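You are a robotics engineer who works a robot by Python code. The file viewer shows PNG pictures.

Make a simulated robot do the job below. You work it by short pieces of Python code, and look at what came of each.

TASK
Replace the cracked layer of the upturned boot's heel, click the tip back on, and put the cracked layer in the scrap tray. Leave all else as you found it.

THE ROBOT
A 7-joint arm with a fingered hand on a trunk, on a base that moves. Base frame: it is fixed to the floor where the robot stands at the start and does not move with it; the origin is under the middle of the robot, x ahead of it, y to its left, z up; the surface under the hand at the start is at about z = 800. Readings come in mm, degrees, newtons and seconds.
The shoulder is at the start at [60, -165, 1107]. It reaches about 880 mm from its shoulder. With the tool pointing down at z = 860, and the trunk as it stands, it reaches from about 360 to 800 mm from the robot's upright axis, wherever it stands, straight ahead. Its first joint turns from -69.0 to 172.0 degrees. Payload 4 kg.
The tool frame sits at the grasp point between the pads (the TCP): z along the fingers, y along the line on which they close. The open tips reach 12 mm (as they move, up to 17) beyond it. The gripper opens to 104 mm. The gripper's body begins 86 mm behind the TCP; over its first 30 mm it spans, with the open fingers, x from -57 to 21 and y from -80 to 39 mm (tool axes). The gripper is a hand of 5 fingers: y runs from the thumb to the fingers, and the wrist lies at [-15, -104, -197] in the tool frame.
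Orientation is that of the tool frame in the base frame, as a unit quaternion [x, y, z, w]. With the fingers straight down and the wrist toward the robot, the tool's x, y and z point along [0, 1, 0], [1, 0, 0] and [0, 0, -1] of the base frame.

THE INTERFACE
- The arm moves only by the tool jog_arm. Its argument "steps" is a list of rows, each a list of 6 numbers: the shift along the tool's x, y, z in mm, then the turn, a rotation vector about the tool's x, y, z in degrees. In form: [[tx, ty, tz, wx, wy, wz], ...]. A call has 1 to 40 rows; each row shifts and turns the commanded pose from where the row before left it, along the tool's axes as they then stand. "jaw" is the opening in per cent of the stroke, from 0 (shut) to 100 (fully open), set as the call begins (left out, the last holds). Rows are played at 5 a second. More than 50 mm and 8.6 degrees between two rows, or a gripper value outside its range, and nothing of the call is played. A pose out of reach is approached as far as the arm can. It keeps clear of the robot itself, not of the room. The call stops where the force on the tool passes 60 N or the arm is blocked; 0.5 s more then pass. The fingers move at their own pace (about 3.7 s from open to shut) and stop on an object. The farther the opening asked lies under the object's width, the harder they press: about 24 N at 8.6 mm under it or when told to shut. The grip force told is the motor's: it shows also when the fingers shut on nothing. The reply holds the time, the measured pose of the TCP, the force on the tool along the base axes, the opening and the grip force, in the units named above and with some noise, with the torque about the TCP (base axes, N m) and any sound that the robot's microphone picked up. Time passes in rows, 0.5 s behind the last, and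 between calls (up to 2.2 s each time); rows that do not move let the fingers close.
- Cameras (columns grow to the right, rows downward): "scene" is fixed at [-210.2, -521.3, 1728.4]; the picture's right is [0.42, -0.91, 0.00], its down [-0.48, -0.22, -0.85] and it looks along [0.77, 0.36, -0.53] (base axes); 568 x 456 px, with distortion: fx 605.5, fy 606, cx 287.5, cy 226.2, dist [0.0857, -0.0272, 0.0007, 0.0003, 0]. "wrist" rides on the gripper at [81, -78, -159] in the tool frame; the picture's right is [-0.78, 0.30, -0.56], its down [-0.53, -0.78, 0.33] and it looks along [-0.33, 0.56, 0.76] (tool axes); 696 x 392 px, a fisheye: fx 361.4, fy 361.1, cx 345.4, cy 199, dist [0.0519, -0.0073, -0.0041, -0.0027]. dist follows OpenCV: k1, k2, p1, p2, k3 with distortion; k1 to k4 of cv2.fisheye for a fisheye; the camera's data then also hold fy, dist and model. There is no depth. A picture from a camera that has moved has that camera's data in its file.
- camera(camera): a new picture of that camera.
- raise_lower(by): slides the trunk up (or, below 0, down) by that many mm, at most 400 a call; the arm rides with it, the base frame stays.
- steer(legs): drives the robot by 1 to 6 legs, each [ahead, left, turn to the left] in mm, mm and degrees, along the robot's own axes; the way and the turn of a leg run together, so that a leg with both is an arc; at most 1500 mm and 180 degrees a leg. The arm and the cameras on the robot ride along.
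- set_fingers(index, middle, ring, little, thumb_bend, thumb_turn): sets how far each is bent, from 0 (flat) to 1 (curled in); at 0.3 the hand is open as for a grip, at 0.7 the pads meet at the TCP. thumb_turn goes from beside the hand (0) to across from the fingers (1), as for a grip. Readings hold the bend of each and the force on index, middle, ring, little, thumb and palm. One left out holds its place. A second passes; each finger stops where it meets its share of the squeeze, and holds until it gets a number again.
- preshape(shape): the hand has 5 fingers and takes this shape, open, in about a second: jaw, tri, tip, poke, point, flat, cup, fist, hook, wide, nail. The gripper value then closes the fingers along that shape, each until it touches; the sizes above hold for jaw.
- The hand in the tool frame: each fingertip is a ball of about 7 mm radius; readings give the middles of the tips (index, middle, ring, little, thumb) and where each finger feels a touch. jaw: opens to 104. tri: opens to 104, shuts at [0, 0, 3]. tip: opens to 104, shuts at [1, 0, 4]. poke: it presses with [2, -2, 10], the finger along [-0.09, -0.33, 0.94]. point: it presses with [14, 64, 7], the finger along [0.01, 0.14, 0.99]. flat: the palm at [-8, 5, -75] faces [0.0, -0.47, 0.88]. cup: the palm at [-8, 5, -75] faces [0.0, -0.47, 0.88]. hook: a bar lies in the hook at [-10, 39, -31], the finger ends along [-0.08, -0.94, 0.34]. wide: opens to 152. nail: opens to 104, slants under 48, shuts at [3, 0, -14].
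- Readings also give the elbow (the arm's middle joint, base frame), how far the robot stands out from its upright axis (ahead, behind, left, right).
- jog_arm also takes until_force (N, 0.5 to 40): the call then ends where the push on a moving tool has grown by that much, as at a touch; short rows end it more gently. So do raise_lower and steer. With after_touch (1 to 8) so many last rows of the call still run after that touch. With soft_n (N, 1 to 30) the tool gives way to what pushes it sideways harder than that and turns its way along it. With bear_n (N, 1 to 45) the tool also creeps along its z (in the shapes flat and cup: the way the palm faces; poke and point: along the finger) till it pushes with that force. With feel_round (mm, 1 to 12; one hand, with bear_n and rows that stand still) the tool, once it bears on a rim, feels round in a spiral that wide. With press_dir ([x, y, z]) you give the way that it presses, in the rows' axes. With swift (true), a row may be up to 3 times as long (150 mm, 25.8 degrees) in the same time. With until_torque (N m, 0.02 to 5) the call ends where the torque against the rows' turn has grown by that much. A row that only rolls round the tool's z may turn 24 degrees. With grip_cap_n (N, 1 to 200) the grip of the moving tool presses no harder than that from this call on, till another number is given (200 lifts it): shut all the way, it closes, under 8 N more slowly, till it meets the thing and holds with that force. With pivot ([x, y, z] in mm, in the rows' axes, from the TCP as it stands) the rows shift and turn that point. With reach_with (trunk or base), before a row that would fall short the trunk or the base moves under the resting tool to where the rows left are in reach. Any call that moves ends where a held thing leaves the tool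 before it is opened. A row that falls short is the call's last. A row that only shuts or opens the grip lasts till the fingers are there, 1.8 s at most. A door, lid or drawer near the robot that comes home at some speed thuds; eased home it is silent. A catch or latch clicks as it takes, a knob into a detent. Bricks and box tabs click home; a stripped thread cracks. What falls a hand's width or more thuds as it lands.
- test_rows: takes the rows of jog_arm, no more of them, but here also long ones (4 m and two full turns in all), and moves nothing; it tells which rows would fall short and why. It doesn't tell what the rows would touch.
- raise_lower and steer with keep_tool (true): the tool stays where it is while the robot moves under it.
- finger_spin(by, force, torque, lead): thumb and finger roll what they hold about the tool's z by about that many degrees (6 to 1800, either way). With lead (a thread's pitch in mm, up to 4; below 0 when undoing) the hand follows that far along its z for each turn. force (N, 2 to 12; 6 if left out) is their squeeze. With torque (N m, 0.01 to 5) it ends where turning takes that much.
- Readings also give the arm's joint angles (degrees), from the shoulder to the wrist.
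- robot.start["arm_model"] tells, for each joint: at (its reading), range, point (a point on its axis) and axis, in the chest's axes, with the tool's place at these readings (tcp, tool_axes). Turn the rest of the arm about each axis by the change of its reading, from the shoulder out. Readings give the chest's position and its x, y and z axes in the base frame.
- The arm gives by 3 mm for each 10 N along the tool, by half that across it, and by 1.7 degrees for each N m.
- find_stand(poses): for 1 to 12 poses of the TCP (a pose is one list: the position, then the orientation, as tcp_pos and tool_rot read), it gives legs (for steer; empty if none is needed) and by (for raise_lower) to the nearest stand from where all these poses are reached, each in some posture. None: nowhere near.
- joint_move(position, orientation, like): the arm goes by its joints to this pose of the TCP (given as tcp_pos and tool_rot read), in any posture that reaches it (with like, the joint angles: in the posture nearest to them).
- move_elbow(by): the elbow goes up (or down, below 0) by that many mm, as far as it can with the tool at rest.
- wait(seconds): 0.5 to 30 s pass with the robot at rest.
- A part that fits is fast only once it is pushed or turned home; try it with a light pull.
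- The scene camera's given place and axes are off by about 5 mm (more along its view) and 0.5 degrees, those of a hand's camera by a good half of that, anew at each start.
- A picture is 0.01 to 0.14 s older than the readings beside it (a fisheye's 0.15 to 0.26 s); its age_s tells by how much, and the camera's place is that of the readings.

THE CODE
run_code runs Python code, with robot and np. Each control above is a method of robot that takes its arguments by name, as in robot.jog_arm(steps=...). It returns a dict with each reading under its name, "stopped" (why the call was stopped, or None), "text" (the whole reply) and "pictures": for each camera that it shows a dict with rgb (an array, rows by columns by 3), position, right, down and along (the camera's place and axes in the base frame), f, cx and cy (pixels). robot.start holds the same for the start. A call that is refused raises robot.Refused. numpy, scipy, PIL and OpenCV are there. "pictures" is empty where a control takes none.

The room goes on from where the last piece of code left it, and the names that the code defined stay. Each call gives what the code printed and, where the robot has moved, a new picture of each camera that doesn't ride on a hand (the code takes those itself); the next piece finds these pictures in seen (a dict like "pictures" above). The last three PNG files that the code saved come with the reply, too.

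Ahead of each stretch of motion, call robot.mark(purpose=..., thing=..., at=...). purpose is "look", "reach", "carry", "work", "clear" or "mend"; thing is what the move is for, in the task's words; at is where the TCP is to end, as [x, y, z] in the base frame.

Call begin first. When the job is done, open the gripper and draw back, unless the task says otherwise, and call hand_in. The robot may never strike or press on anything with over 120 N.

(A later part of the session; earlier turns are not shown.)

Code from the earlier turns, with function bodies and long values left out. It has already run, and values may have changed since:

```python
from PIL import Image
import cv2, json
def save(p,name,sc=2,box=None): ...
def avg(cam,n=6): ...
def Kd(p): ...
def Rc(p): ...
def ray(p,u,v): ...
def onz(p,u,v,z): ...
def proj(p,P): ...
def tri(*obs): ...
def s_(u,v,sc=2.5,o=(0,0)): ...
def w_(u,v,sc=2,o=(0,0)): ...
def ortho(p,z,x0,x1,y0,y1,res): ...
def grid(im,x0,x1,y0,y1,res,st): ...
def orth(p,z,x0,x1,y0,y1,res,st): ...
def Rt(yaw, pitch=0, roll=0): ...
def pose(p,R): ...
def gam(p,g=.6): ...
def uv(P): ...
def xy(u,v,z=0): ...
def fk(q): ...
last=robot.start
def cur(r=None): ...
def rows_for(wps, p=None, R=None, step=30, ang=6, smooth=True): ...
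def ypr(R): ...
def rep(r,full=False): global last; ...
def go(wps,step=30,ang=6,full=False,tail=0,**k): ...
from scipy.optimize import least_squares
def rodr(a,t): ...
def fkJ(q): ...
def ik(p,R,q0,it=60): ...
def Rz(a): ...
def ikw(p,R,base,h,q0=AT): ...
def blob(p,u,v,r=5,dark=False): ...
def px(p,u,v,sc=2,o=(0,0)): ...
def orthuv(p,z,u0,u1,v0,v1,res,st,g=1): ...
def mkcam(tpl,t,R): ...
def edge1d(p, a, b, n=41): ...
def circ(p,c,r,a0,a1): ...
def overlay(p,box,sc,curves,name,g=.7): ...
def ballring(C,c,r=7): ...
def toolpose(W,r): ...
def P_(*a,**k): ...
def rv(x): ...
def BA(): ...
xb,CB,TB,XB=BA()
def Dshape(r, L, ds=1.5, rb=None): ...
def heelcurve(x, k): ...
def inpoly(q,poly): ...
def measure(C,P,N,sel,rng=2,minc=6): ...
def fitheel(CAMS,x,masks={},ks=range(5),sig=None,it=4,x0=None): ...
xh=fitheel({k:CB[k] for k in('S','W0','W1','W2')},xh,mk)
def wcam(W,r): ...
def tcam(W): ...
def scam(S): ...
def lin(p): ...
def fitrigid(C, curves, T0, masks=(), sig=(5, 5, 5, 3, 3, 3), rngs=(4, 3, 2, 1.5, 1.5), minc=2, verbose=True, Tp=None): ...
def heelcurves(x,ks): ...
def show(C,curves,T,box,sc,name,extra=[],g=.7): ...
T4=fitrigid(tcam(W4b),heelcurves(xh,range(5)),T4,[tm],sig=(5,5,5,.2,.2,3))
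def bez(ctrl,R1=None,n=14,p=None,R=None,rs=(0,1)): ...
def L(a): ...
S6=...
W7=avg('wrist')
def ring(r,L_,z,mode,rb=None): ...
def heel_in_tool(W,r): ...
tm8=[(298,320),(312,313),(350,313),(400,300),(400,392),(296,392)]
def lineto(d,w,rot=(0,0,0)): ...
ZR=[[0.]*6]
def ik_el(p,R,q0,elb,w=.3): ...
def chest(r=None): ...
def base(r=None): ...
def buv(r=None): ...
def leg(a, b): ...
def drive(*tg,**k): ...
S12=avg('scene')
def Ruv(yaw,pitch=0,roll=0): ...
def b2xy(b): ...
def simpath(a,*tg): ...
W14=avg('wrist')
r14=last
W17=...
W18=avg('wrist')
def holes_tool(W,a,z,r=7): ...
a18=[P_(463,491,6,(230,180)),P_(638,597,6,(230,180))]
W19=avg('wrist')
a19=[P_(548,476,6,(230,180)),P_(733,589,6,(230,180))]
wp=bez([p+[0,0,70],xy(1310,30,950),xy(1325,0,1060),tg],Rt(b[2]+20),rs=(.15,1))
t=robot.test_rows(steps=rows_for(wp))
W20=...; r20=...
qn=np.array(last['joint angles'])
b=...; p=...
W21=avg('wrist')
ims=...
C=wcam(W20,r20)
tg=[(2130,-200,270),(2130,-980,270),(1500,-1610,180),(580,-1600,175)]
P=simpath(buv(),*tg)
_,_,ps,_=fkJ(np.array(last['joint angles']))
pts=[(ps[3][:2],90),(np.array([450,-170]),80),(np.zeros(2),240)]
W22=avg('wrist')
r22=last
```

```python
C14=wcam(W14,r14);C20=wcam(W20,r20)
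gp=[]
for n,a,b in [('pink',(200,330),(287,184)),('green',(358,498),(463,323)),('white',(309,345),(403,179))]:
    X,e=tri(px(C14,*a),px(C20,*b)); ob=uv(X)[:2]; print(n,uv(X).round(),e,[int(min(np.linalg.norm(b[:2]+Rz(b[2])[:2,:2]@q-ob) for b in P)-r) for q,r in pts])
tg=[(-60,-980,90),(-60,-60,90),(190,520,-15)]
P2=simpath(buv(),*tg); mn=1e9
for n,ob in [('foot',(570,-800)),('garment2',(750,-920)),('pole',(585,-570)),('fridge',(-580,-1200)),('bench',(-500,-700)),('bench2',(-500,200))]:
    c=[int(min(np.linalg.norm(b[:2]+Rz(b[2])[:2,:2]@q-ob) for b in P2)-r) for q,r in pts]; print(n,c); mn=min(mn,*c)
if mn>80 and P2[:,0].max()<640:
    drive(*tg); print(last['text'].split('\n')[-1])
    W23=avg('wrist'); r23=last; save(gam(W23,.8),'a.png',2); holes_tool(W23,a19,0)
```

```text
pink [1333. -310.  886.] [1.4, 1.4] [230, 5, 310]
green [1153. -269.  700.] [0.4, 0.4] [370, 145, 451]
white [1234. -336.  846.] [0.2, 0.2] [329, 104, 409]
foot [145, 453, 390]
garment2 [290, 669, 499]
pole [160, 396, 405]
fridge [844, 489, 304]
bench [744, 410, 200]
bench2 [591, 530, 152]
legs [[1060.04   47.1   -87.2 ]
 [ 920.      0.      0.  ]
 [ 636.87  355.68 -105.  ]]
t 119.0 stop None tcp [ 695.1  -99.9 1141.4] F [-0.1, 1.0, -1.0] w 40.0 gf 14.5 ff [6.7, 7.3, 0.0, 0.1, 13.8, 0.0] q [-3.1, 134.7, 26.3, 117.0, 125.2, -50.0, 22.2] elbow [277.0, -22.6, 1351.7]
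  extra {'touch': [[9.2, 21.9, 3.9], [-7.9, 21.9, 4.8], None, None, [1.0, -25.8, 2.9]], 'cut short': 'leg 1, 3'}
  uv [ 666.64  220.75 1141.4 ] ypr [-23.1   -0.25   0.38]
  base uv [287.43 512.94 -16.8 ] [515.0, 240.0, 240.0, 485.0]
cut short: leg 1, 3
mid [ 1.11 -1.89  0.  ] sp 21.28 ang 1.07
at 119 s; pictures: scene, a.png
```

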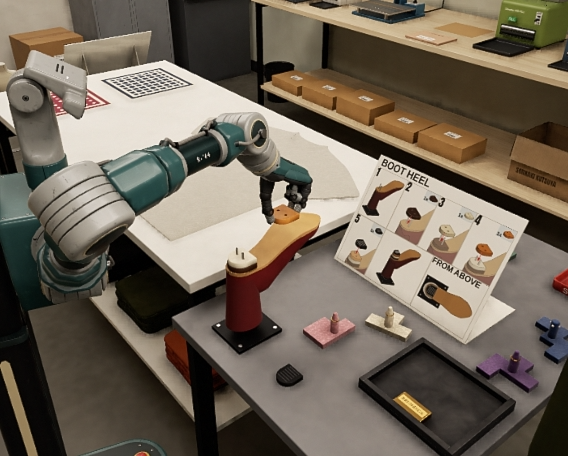

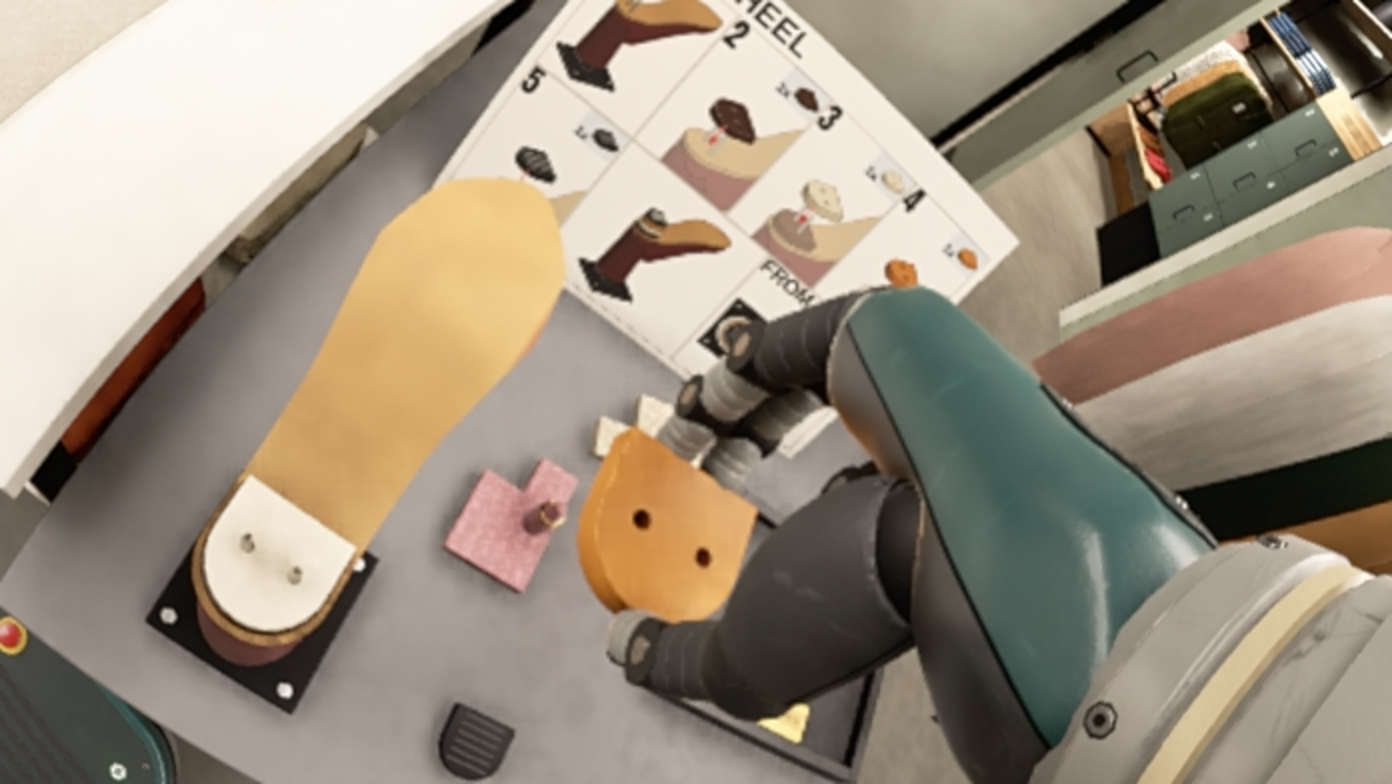

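```python
C=wcam(W23,r23); print(uv(C['position']))
for n,a in(('s1',(168,615)),('s2',(285,691))): print(n,uv(onz(*blob(*px(C,*a),6),810.5)),uv(XB[n]))
save(np.hstack([orthuv(C,z,585,665,270,350,.1,10,1.3) for z in (1006.5,1024)]),'a.png',1)
save(orthuv(C,810,560,680,80,200,.15,10,.6),'b.png',1)
```

```text
[ 583.44  297.68 1302.54]
s1 [585.79 354.56 810.5 ] [585.77 355.53 811.37]
s2 [586.74 268.82 810.5 ] [586.88 270.19 809.81]
at 119 s; pictures: a.png, b.png
```

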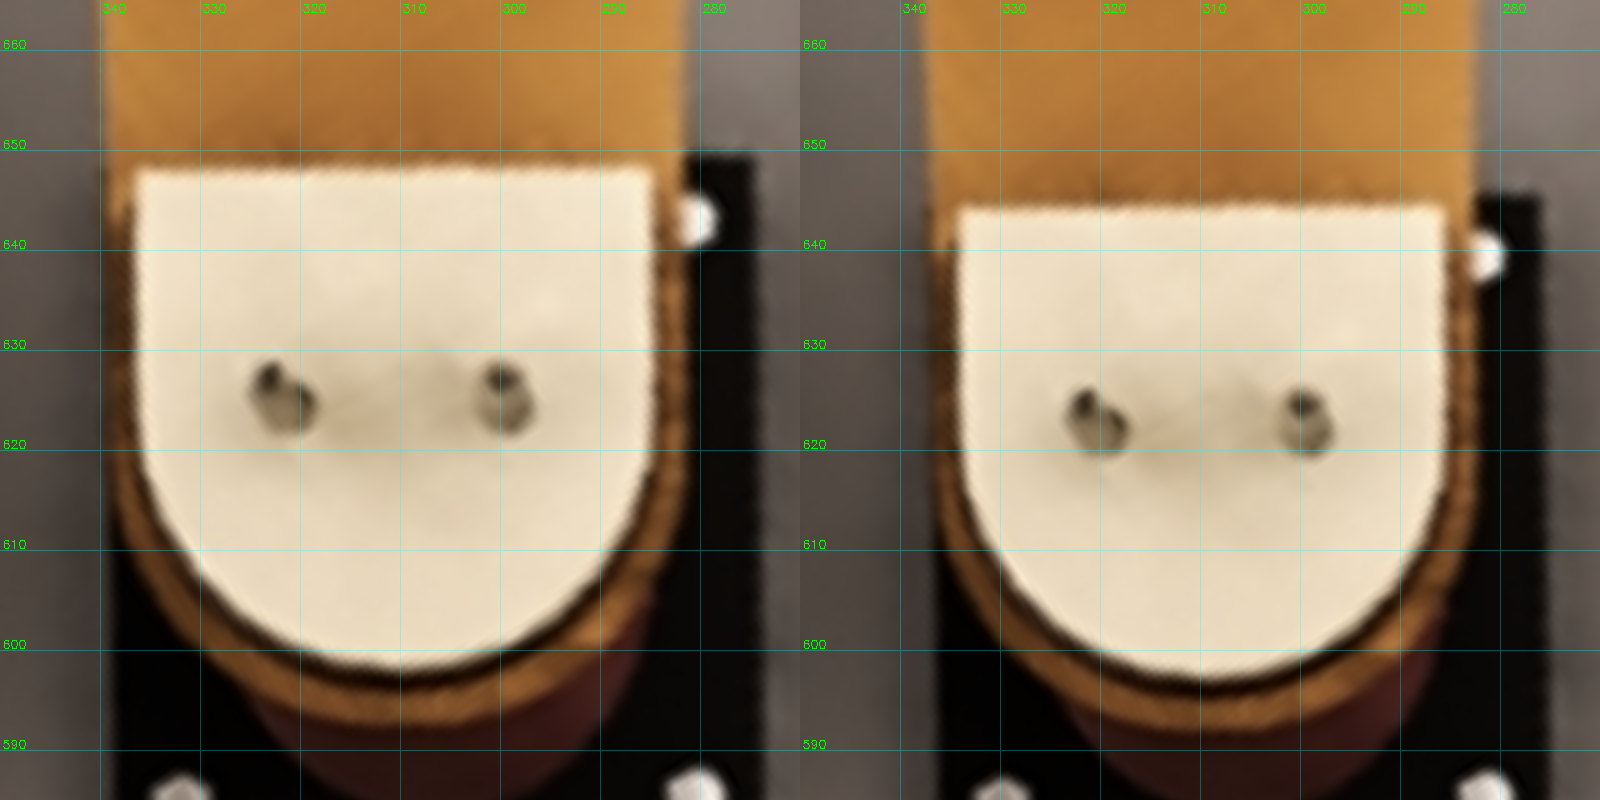

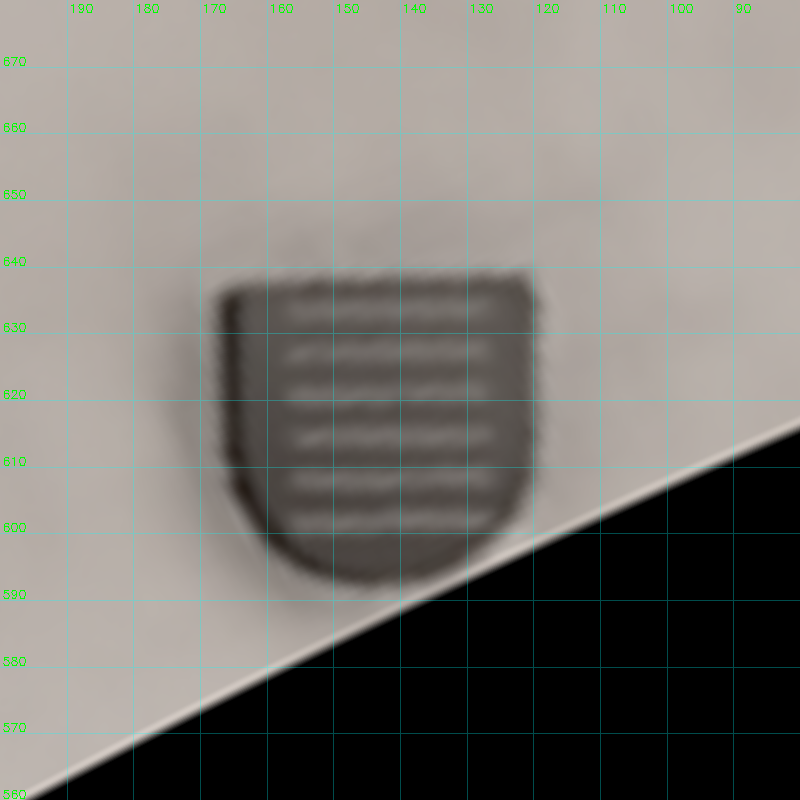

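```python
def orthT(C,T,z,ext=32,res=.08,g=.8,st=5):
    xs=np.arange(ext,-ext,-res); X,Y=np.meshgrid(xs,xs,indexing='ij'); P=np.c_[X.ravel(),Y.ravel(),np.full(X.size,z)]@T[1].T+T[0]
    q=proj(C,P).reshape(len(xs),len(xs),2).astype(np.float32)
    return grid(cv2.remap(gam(C,g).astype(np.float32),q[...,0],q[...,1],cv2.INTER_CUBIC).clip(0,255).astype(np.uint8),-ext,ext,-ext,ext,res,st)
RL=np.array([[0,1,0],[1,0,0],[0,0,-1.]])  # object axes in the tool frame for the lengthwise grip
def Tfrom(h): d=h[0]-h[1]; return ((h[0]+h[1])/2,Rz(np.degrees(np.arctan2(d[1],d[0])))@RL)
T17=Tfrom(holes_tool(W17,[P_(539,586),P_(588,611)],84,6)); T18=Tfrom(holes_tool(W18,a18,16)); T19=Tfrom(holes_tool(W19,a19,0)); T23=Tfrom(holes_tool(W23,a19,0))
ims=[orthT(tcam(W),T,0,res=.1) for W,T in((W17,T17),(W18,T18),(W19,T19),(W23,T23))]
save(np.vstack([np.hstack(ims[:2]),np.hstack(ims[2:])]),'a.png',1)
```

```text
mid [-7.75 -6.2  84.  ] sp 21.53 ang -0.97
mid [ 1.43  0.13 16.  ] sp 21.3 ang 0.5
mid [ 0.87 -1.45 -0.  ] sp 21.3 ang 0.68
mid [ 1.11 -1.89  0.  ] sp 21.28 ang 1.07
at 119 s; pictures: a.png
```

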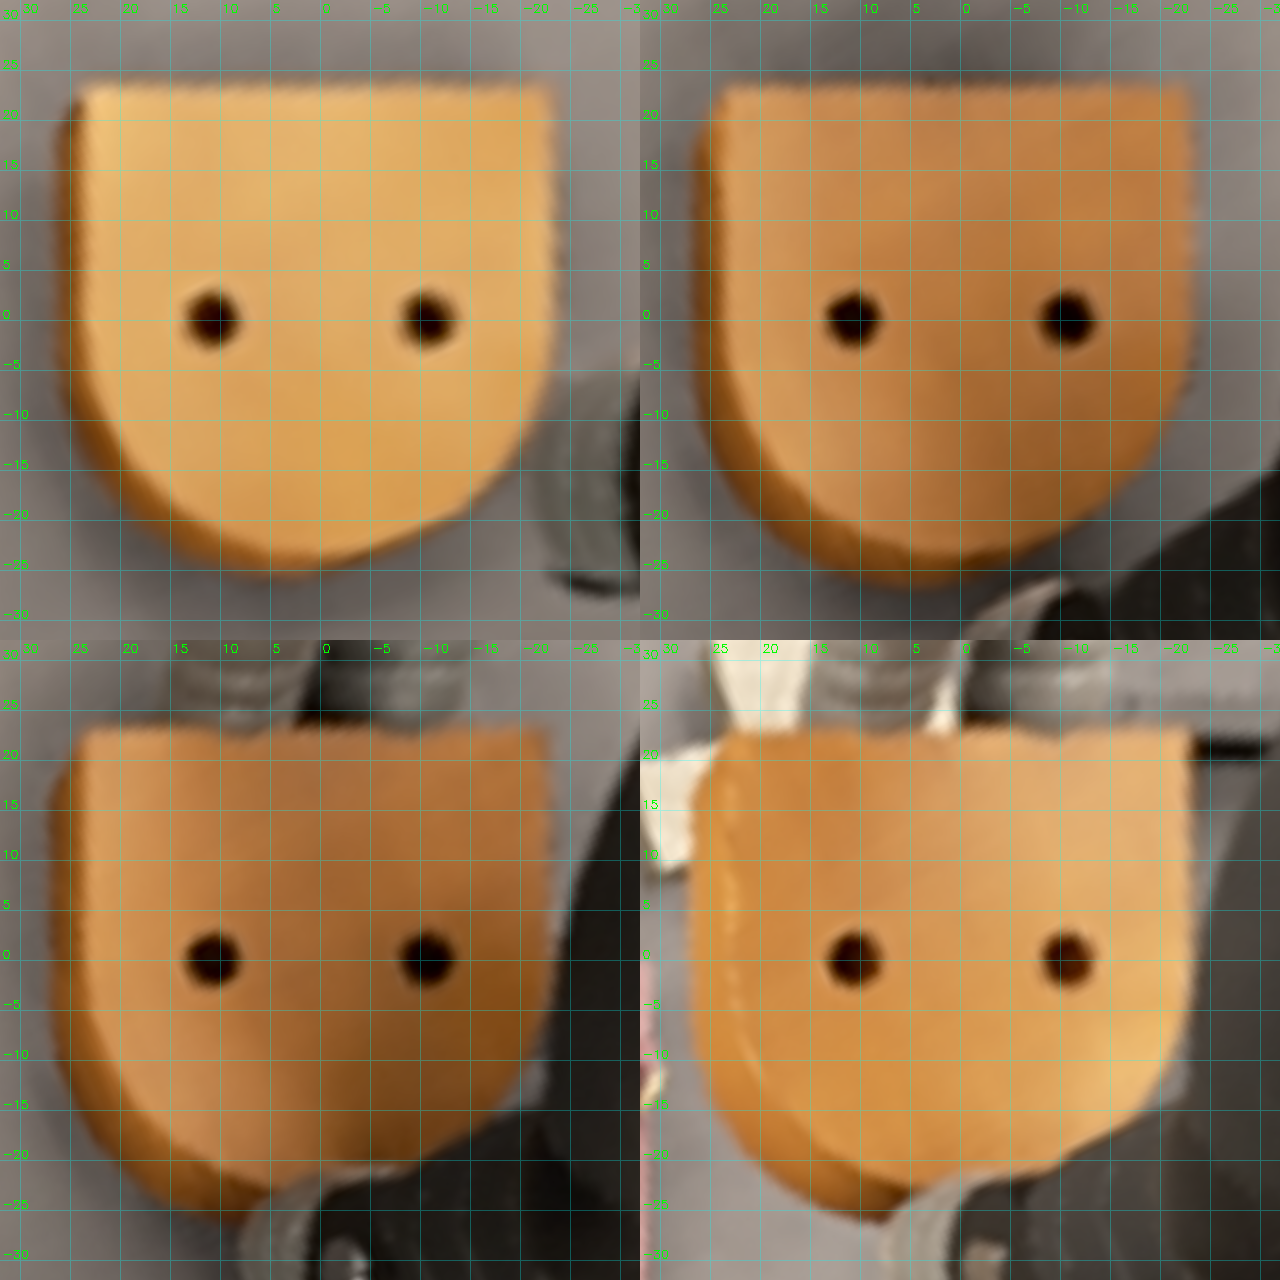

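```python
C=wcam(W23,r23); ZC=1006.
pb=[onz(C,*proj(C,xy(u,v,1006.5))[0],ZC) for u,v in((624.3,321.3),(624.4,299.6))]
TH23=((pb[0]+pb[1])/2,Rz(-26.5+.3))
def freeform(C,T,cv,rng=2):
    P0,N0,mode=cv; P0=P0.copy()
    for _ in range(2):
        P=P0@T[1].T+T[0]; m=measure(C,P,N0@T[1].T,np.ones(len(P),bool),rng,3)
        for i,u,v,_,_ in m:
            i=int(i);o,r=ray(C,u,v);o=T[1].T@(o-T[0]);r=T[1].T@r;X=o+r*(P0[i,2]-o[2])/r[2];P0[i]+=N0[i]*((X-P0[i])@N0[i])
    return (P0,N0,mode)
cream=freeform(C,TH23,ring(26,23.8,0,'all',26.4)); print(np.linalg.norm(cream[0][:36],axis=1)); print(cream[0][36:56,1],cream[0][56:,0])
hole=np.array([0.2,-1.0,1.8]); Rg=Ruv(0.4+1.0)
g=xy(625,311.5,1049)-Rg@(hole*[1,1,0]); p,R=toolpose(W23,r23)
wp=bez([g+[0,0,75],g+[0,0,35],g],Rg,p=p,R=R,rs=(0,.7))
t=robot.test_rows(steps=rows_for(wp+[(g-[0,0,35],Rg)],p,R)); print(t['text'])
if t['text'].startswith('every'):
    rep(robot.jog_arm(steps=rows_for(wp,p,R,step=22)+ZR*3))
    W24=avg('wrist'); r24=last; S24=avg('scene'); save(gam(W24,.9),'a.png',5,(160,180,400,392)); holes_tool(W24,a19,1.8)
    save(gam(S24,.8),'b.png',14,(210,215,275,280))
```

```text
[25.84 25.79 25.83 25.84 25.87 25.96 25.73 25.72 25.87 25.79 26.   25.93 26.04 26.07 26.05 26.29 26.08 26.31 26.46 26.38 26.48 26.4  26.5  26.47 26.42 26.42
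 26.21 26.27 26.15 26.03 25.97 25.77 25.73 25.87 25.7  25.79]
[-25.68 -25.91 -25.87 -25.73 -25.65 -25.83 -25.83 -25.73 -25.72 -25.7   25.92  25.98  26.05  25.95  26.05  26.03  26.09  26.14  25.86  25.88] [23.98 23.87 23.77 23.88 23.9  23.91 24.08 24.03 23.87 23.9  23.91 23.96 23.82 23.89 23.89 23.83 23.79 23.85]
every row is in reach
fingertips at the last pose, as now bent (base frame): [[728.0, -5.0, 1010.0], [721.0, -20.0, 1010.0], [685.0, -22.0, 1079.0], [679.0, -32.0, 1085.0], [672.0, 12.0, 1011.0]]
t 121.5 stop None tcp [ 699.8   -1.6 1050.2] F [0.2, 0.6, -0.4] w 40.2 gf 13.2 ff [7.2, 7.3, 0.0, 0.0, 14.4, 0.0] q [-12.2, 133.9, 37.7, 139.0, 98.8, -46.4, 61.1] elbow [305.0, -45.6, 1342.9]
  extra {'mean force': [0.34, 0.43, -0.52], 'touch': [[9.2, 22.1, 4.7], [-7.8, 22.0, 3.9], None, None, [0.5, -26.1, 3.3]], "joints allow a turn about the tool's z of": [70.0, -170.0]}
  uv [ 626.99  310.82 1050.2 ] ypr [-24.75  -0.32   0.07]
mid [ 0.37 -0.85  1.8 ] sp 21.46 ang 1.64
at 122 s; pictures: scene, a.png, b.png
```

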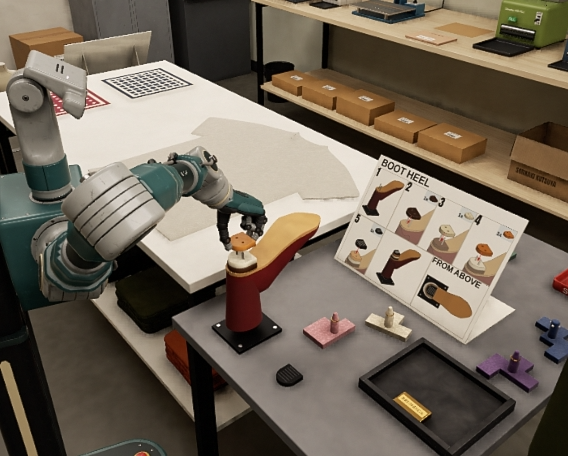

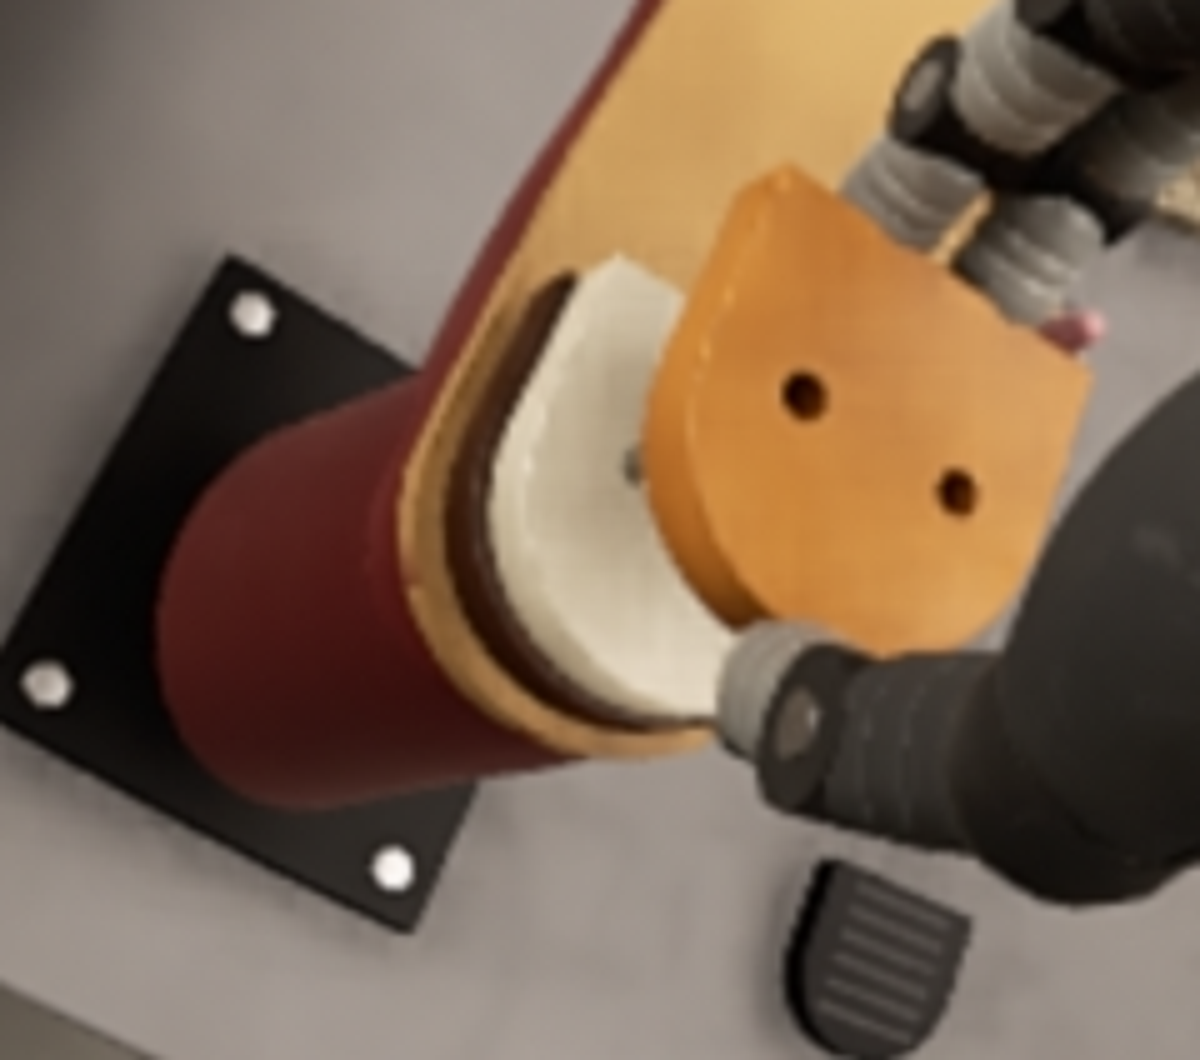

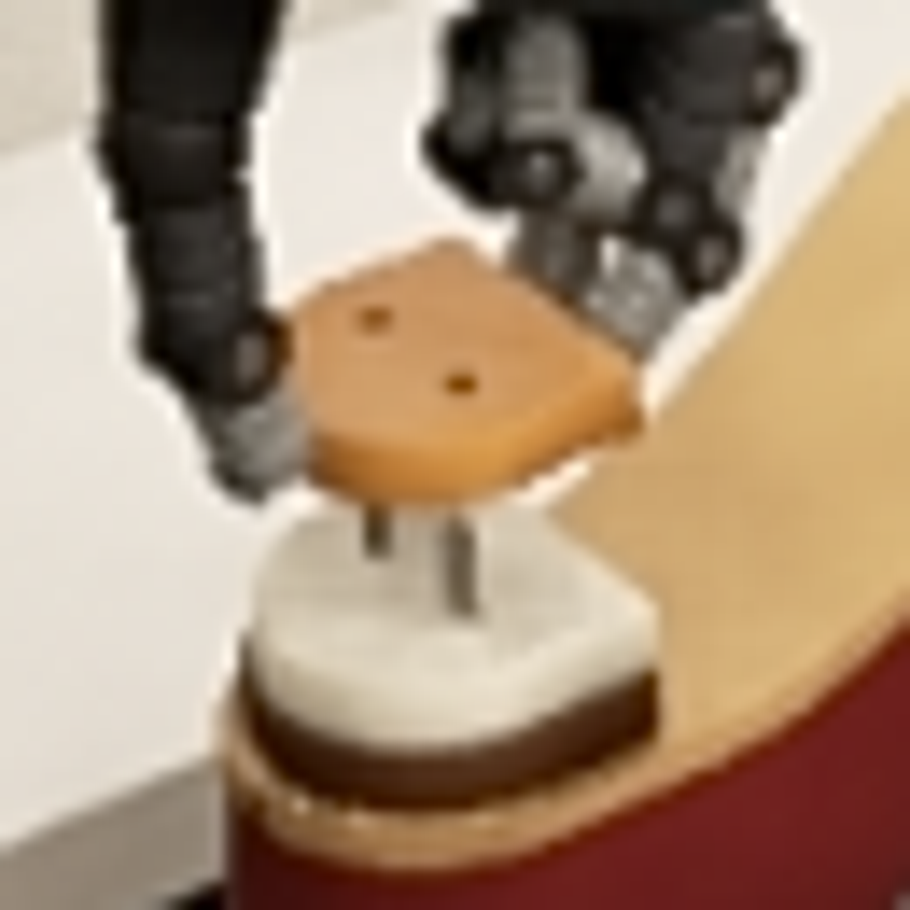

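```python
def fitmulti(views,T0,pts=(),sig=(5,5,5,.1,.1,3),rngs=(3,2,1.5,1.5),minc=3):
    # views: (C,curves,masks,rngscale); pts: (C,Pobj,(u,v),sigma)
    t0,R0_=T0; x=np.zeros(6)
    def tf(x): return t0+x[:3],rv(x[3:])@R0_
    for rng in rngs:
        t,R=tf(x);M=[]
        for C,curves,masks,rs in views:
            for P0,N0,mode in curves:
                P=P0@R.T+t;N=N0@R.T;d=C['position']-P;d-=np.outer(d@R[:,2],R[:,2]);f=(d*N).sum(1)/np.linalg.norm(d,axis=1)
                sel={'near':f>.35,'far':f<-.1,'all':abs(f)>.1}[mode]
                for m in masks: sel&=~inpoly(proj(C,P),m)
                m=measure(C,P,N,sel,max(rng*rs,1.3),minc)
                if len(m):M.append((C,P0[m[:,0].astype(int)],m))
        def res(x):
            t,R=tf(x);return np.concatenate([((proj(C,P@R.T+t)-m[:,1:3])*m[:,3:]).sum(1)/.4 for C,P,m in M]+[(proj(C,R@np.array(P,float)+t)[0]-q)/s for C,P,q,s in pts]+[x/np.array(sig)])
        x=least_squares(res,x,loss='soft_l1',f_scale=1.).x
    t,R=tf(x); print('fit',uv(t),'yaw',(np.degrees(np.arctan2(R[1,0],R[0,0]))+26.5).round(2),'tilt',np.degrees(uv(R[:,2])[:2]),'medres',round(np.median(abs(res(x)))*.4,2),'n',sum(len(m[2]) for m in M),'ptres',[(proj(C,R@np.array(P,float)+t)[0]-q).round(2) for C,P,q,s in pts])
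    return t,R
def poly(a,sc,o): return [P_(*q,sc,o) for q in a]
Cw=wcam(W24,r24);Cs=scam(S24);Cs12=scam(S12)
def atz(cv,z,mode): P=cv[0].copy();P[:,2]=z;return (P,cv[1],mode)
HC=[ring(25.6,23.6,0,'far',26.1),ring(25.6,23.6,-11.5,'near',26.1),ring(27.6,23.6,-23.5,'near',28.4)]
mw=[poly([(775,140),(665,290),(615,430),(625,540),(700,640),(700,760),(760,850),(1200,950),(1200,0)],5,(160,180))]
TH24=fitmulti([(Cw,HC,mw,1),(Cs12,HC,[],.6)],(xy(625,312,1006),Rz(-26.1)),minc=8)
SC=[ring(23.7,23.5,0,'far',23.8),ring(23.7,23.5,-11.3,'near',23.8)]
hw=[blob(Cw,*q,7,True)[1:] for q in a19]; hs=[blob(*px(Cs,*a,14,(210,215)),2,True)[1:] for a in [(375,319),(461,384)]]
fm=[poly([(830,190),(950,280),(1050,340),(1100,330),(1120,100),(900,80)],5,(160,180)),poly([(705,610),(900,630),(1000,600),(1040,480),(1200,400),(1200,900),(705,900)],5,(160,180))]
sm=[poly([(100,200),(305,310),(325,480),(200,520)],14,(210,215))]
p,R=toolpose(W24,r24)
HP=[(0,10.8,0),(0,-10.8,0)]
TL24=fitmulti([(Cw,SC,fm,1),(Cs,SC,sm,.6)],(p+R@[.37,-.85,1.8],Rz(-26.3)),[(Cw,HP[i],hw[i],.1) for i in(0,1)]+[(Cs,HP[i],hs[i],.15) for i in (0,1)],sig=(5,5,5,1,1,3))
print('layer - pins',uv(TL24[0]-TH24[0]),'layer in tool',R.T@(TL24[0]-p))
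def curv(C,cvs,T): return [proj(C,c[0]@T[1].T+T[0]) for c in cvs]
def pinl(C,T): return proj(C,np.array([[0,s*10.8,z] for s in(1,-1) for z in np.linspace(0,45,16)])@T[1].T+T[0])
overlay(Cw,(230,200,390,345),7,curv(Cw,HC,TH24)+curv(Cw,SC,TL24)+[pinl(Cw,TH24)],'a.png')
overlay(Cs,(222,226,262,280),20,curv(Cs,HC,TH24)+curv(Cs,SC,TL24)+[pinl(Cs,TH24)],'b.png')
```

```text
fit [ 625.75  310.84 1007.22] yaw 0.98 tilt [-0.04  0.04] medres 0.15 n 140 ptres []
fit [ 625.95  311.12 1047.46] yaw 0.35 tilt [ 0.94 -0.87] medres 0.16 n 95 ptres [array([0.2 , 0.01]), array([ 0.13, -0.  ]), array([0.3 , 0.03]), array([0.16, 0.09])]
layer - pins [ 0.2   0.28 40.24] layer in tool [ 0.2  -0.74  1.93]
at 122 s; pictures: a.png, b.png
```

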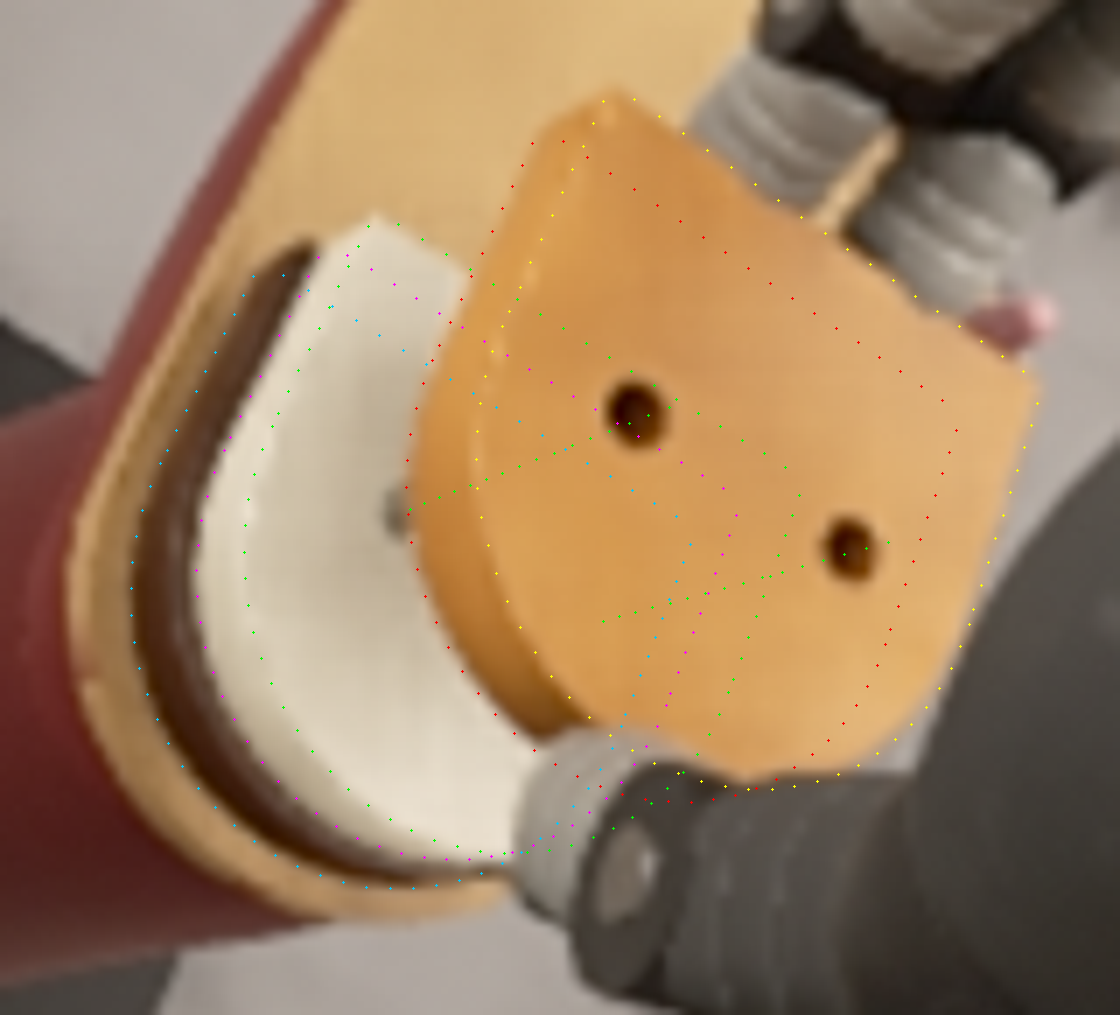

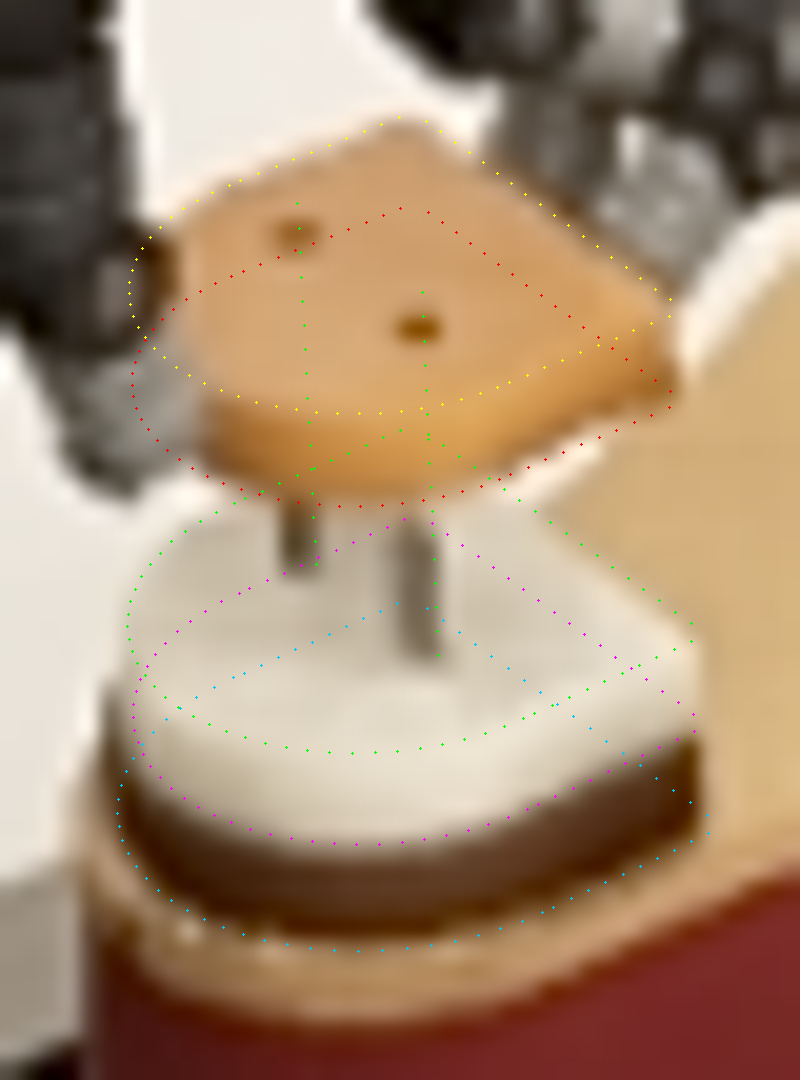

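```python
robot.mark(purpose='work',thing='new heel layer',at=L(xy(626.5,311,1020.5)))
p0,R=cur(); dn=R.T@np.array([0,0,-1.])
rows=[[*(dn*4+[0,-.2,0]),0,0,-.2]]*2+[[*(dn*2),0,0,0]]*14
rep(robot.jog_arm(steps=[[float(a) for a in r] for r in rows],until_force=5),True); print('went',p0-cur()[0])
W25=avg('wrist'); r25=last; S25=avg('scene'); save(gam(W25,.9),'a.png',6,(220,180,400,360)); holes_tool(W25,a19,1.8)
save(gam(S25,.8),'b.png',14,(210,215,275,280))
```

```text
time_s: 125.0
tcp_pos: [699.3, -1.1, 1020.9]
tool_rot: [0.842, 0.539, 0.002, 0.002]
wrist_force: [-0.9, 0.4, 1.8]
ft_torque: [-0.01, 0.04, 0.03]
width: 40.7
gripper_force: 13.9
shape: tri
bend: [0.54, 0.55, 1.0, 1.0, 0.55, 1.0]
finger forces: [6.8, 7.0, 0.1, 0.0, 14.8, 0.1]
fingertips: [[9.4, 26.6, 4.5], [-7.1, 27.1, 4.2], [-24.4, -3.8, -64.4], [-37.1, -5.0, -70.8], [1.5, -31.3, 3.7]]
touch: [[9.3, 22.3, 4.5], [-8.1, 21.7, 4.3], -, -, [1.1, -25.9, 3.3]]
joint angles: [-15.1, 135.0, 35.1, 141.6, 90.4, -43.3, 67.6]
elbow: [314.4, -53.6, 1345.9]
joints allow a turn about the tool's z of: [70.0, -180.0]
trunk travel left (down, up): [-602.0, 308.0]
robot x, y, heading: [486.1, 330.8, -43.4]
stands out: [450.0, 240.0, 240.0, 478.0]
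chest position: [485.7, 331.2, 1107.6]
chest axes: [[0.727, -0.6867, -0.001], [0.6867, 0.727, 0.0027], [-0.0012, -0.0026, 1.0]]
stopped in row 15: the force on the tool changed by as much as was asked; the commanded pose now lies on the row's line, as far along as the tool got
  uv [ 626.32  311.04 1020.9 ] ypr [-24.75  -0.32   0.07]
went [ 0.5 -0.5 29.3]
mid [ 0.91 -1.36  1.8 ] sp 20.89 ang 0.33
at 125 s; pictures: scene, a.png, b.png
```

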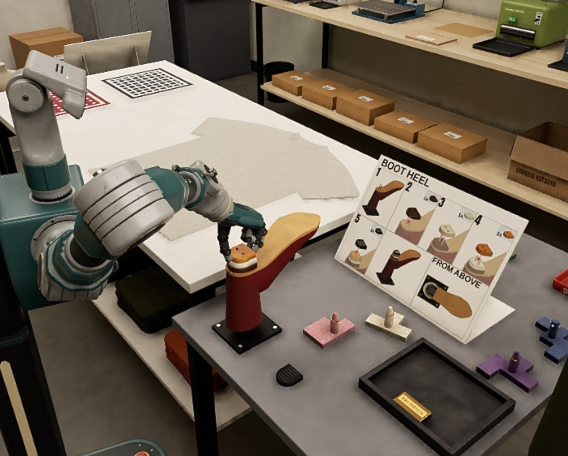

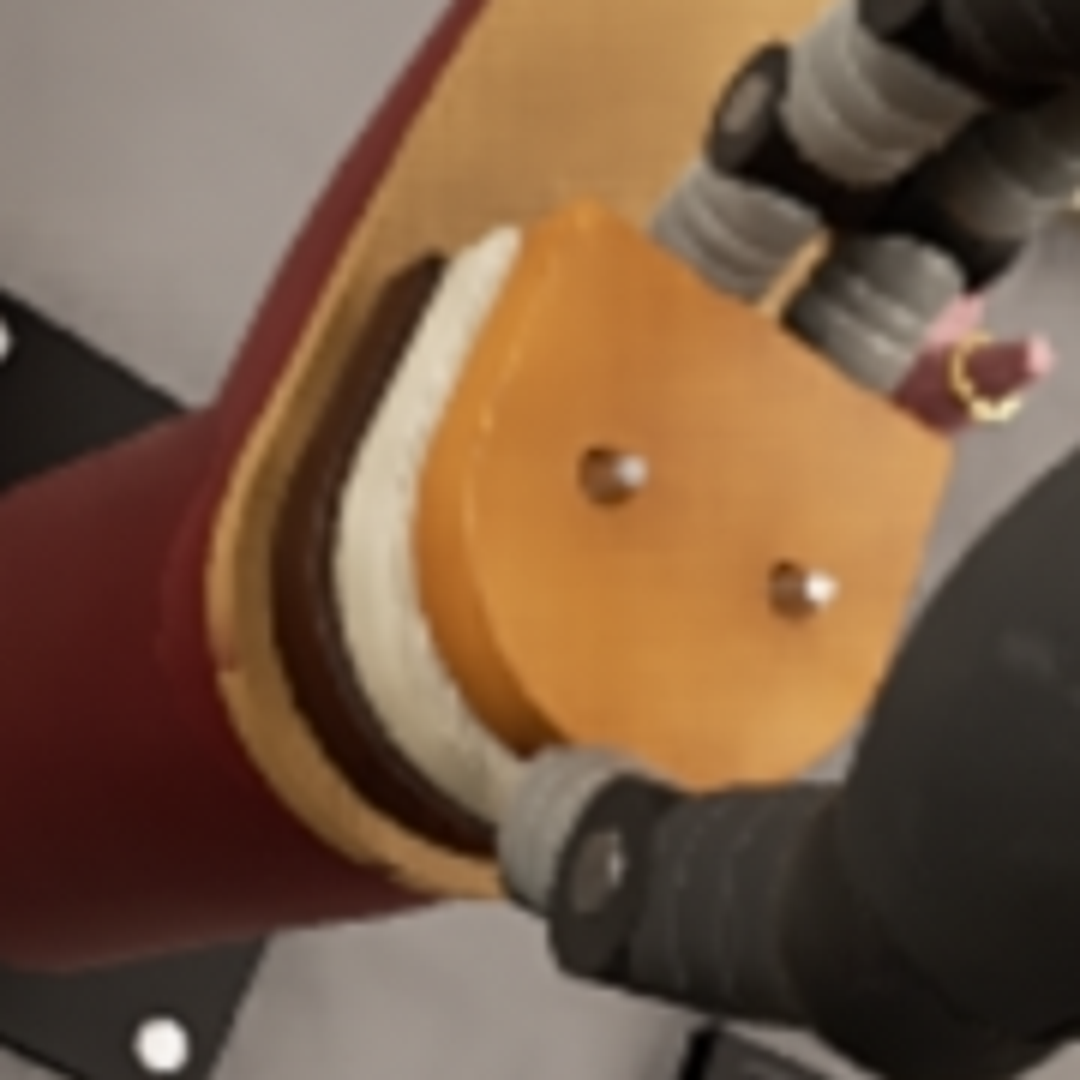

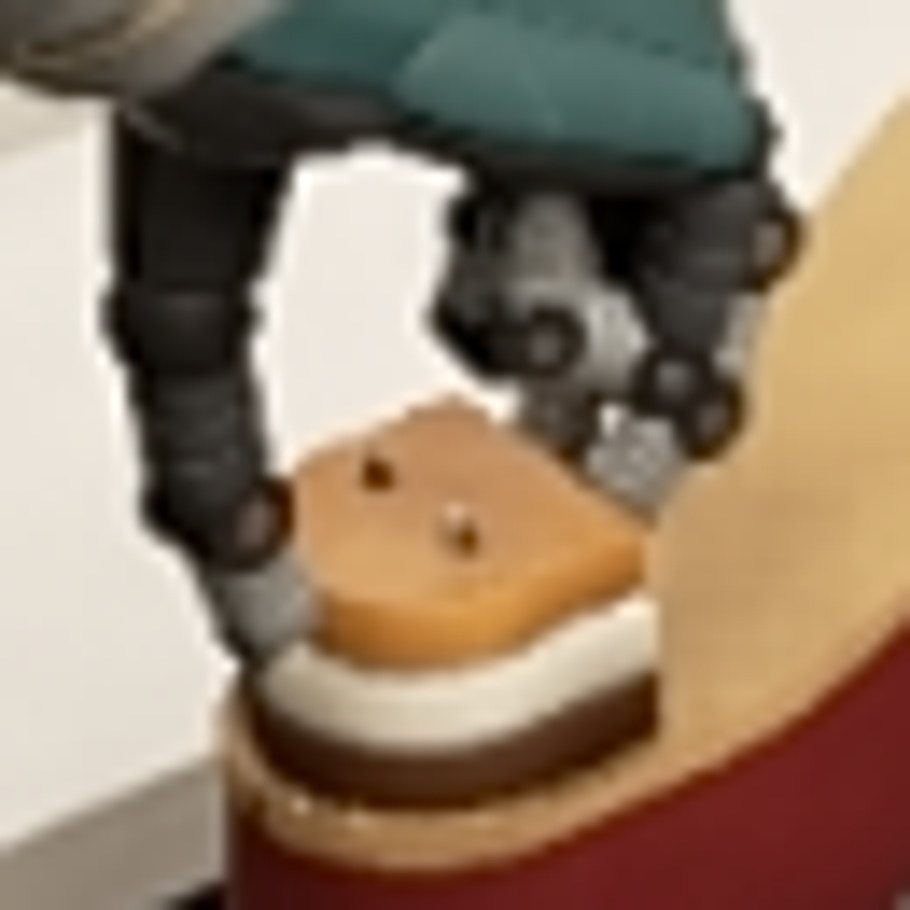

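```python
TC=[ring(22.6,23,0,'all',22.8),ring(22.6,23,-9.7,'near',22.8)]
Tt=fitmulti([(wcam(W24,r24),TC,[],.8)],(xy(615.4,142,810),Rz(-25)),sig=(5,5,.1,.01,.01,3))
print('released tip in tool',fitrigid(tcam(W7),heelcurves(xh,range(2)),(T4[0]+[0,0,2],T4[1]),[tm8],sig=(5,5,5,.2,.2,3))[0])
yT=np.degrees(np.arctan2(Tt[1][1,0],Tt[1][0,0]))+26.5; Rg=Ruv(yT,-.7); tu,tv,_=uv(Tt[0])
p,R=cur()
wp=[(p+[0,0,22],R)]+bez([p+[0,0,65],xy(622,190,1090),xy(tu,tv-5,1040),xy(tu,tv,930),xy(tu,tv,830)],Rg,p=p+[0,0,22],R=R,n=24)
t=robot.test_rows(steps=rows_for(wp+[(xy(tu,tv,808),Rg)])); print(t['text'])
if t['text'].startswith('every'):
    robot.mark(purpose='clear',thing='new heel layer',at=L(p+[0,0,40]))
    rep(robot.jog_arm(steps=ZR,jaw=58))
    if last['width']>54:
        robot.mark(purpose='reach',thing='heel tip',at=L(xy(tu,tv,812)))
        go(wp,step=32,tail=2)
        W26=avg('wrist'); r26=last; S26=avg('scene'); save(gam(W26,.7),'a.png',6,(220,180,400,360))
        save(np.hstack([gam(S,.8)[232:282,220:265] for S in (S6,S26)]),'b.png',16)
```

```text
fit [615.94 141.99 809.99] yaw 1.24 tilt [ 0. -0.] medres 0.09 n 81 ptres []
fit d [-0.54  0.11  3.6   0.05  0.03 -1.1 ] medres 0.22 n 94
released tip in tool [4.92 0.31 4.62]
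every row is in reach
fingertips at the last pose, as now bent (base frame): [[641.0, -151.0, 803.0], [634.0, -167.0, 804.0], [600.0, -169.0, 873.0], [594.0, -180.0, 879.0], [586.0, -134.0, 806.0]]
t 126.6 stop None tcp [ 699.    -1.  1020.5] F [1.0, 0.1, 0.5] w 60.3 gf 0.1 ff [0.0, 0.0, 0.0, 0.1, 0.1, 0.0] q [-15.0, 134.9, 35.0, 141.7, 90.2, -43.3, 67.7] elbow [314.8, -51.7, 1343.6]
  extra {'mean force': [0.07, -0.41, 0.41], "joints allow a turn about the tool's z of": [70.0, -180.0]}
  uv [ 626.01  311.   1020.5 ] ypr [-24.75  -0.32   0.07]
t 130.1 stop None tcp [ 613.3 -147.4  830.4] F [0.5, -0.1, 0.3] w 59.8 gf 0.0 ff [0.1, 0.0, 0.0, 0.0, 0.0, 0.1] q [-30.0, 98.3, 9.8, 130.3, 57.2, -39.5, 41.4] elbow [216.6, -99.2, 1143.3]
  extra {'mean force': [0.39, -0.75, 0.03], "joints allow a turn about the tool's z of": [120.0, -10.0]}
  uv [614.63 141.74 830.4 ] ypr [-25.32   0.95  -0.21]
at 130 s; pictures: scene, a.png, b.png
```

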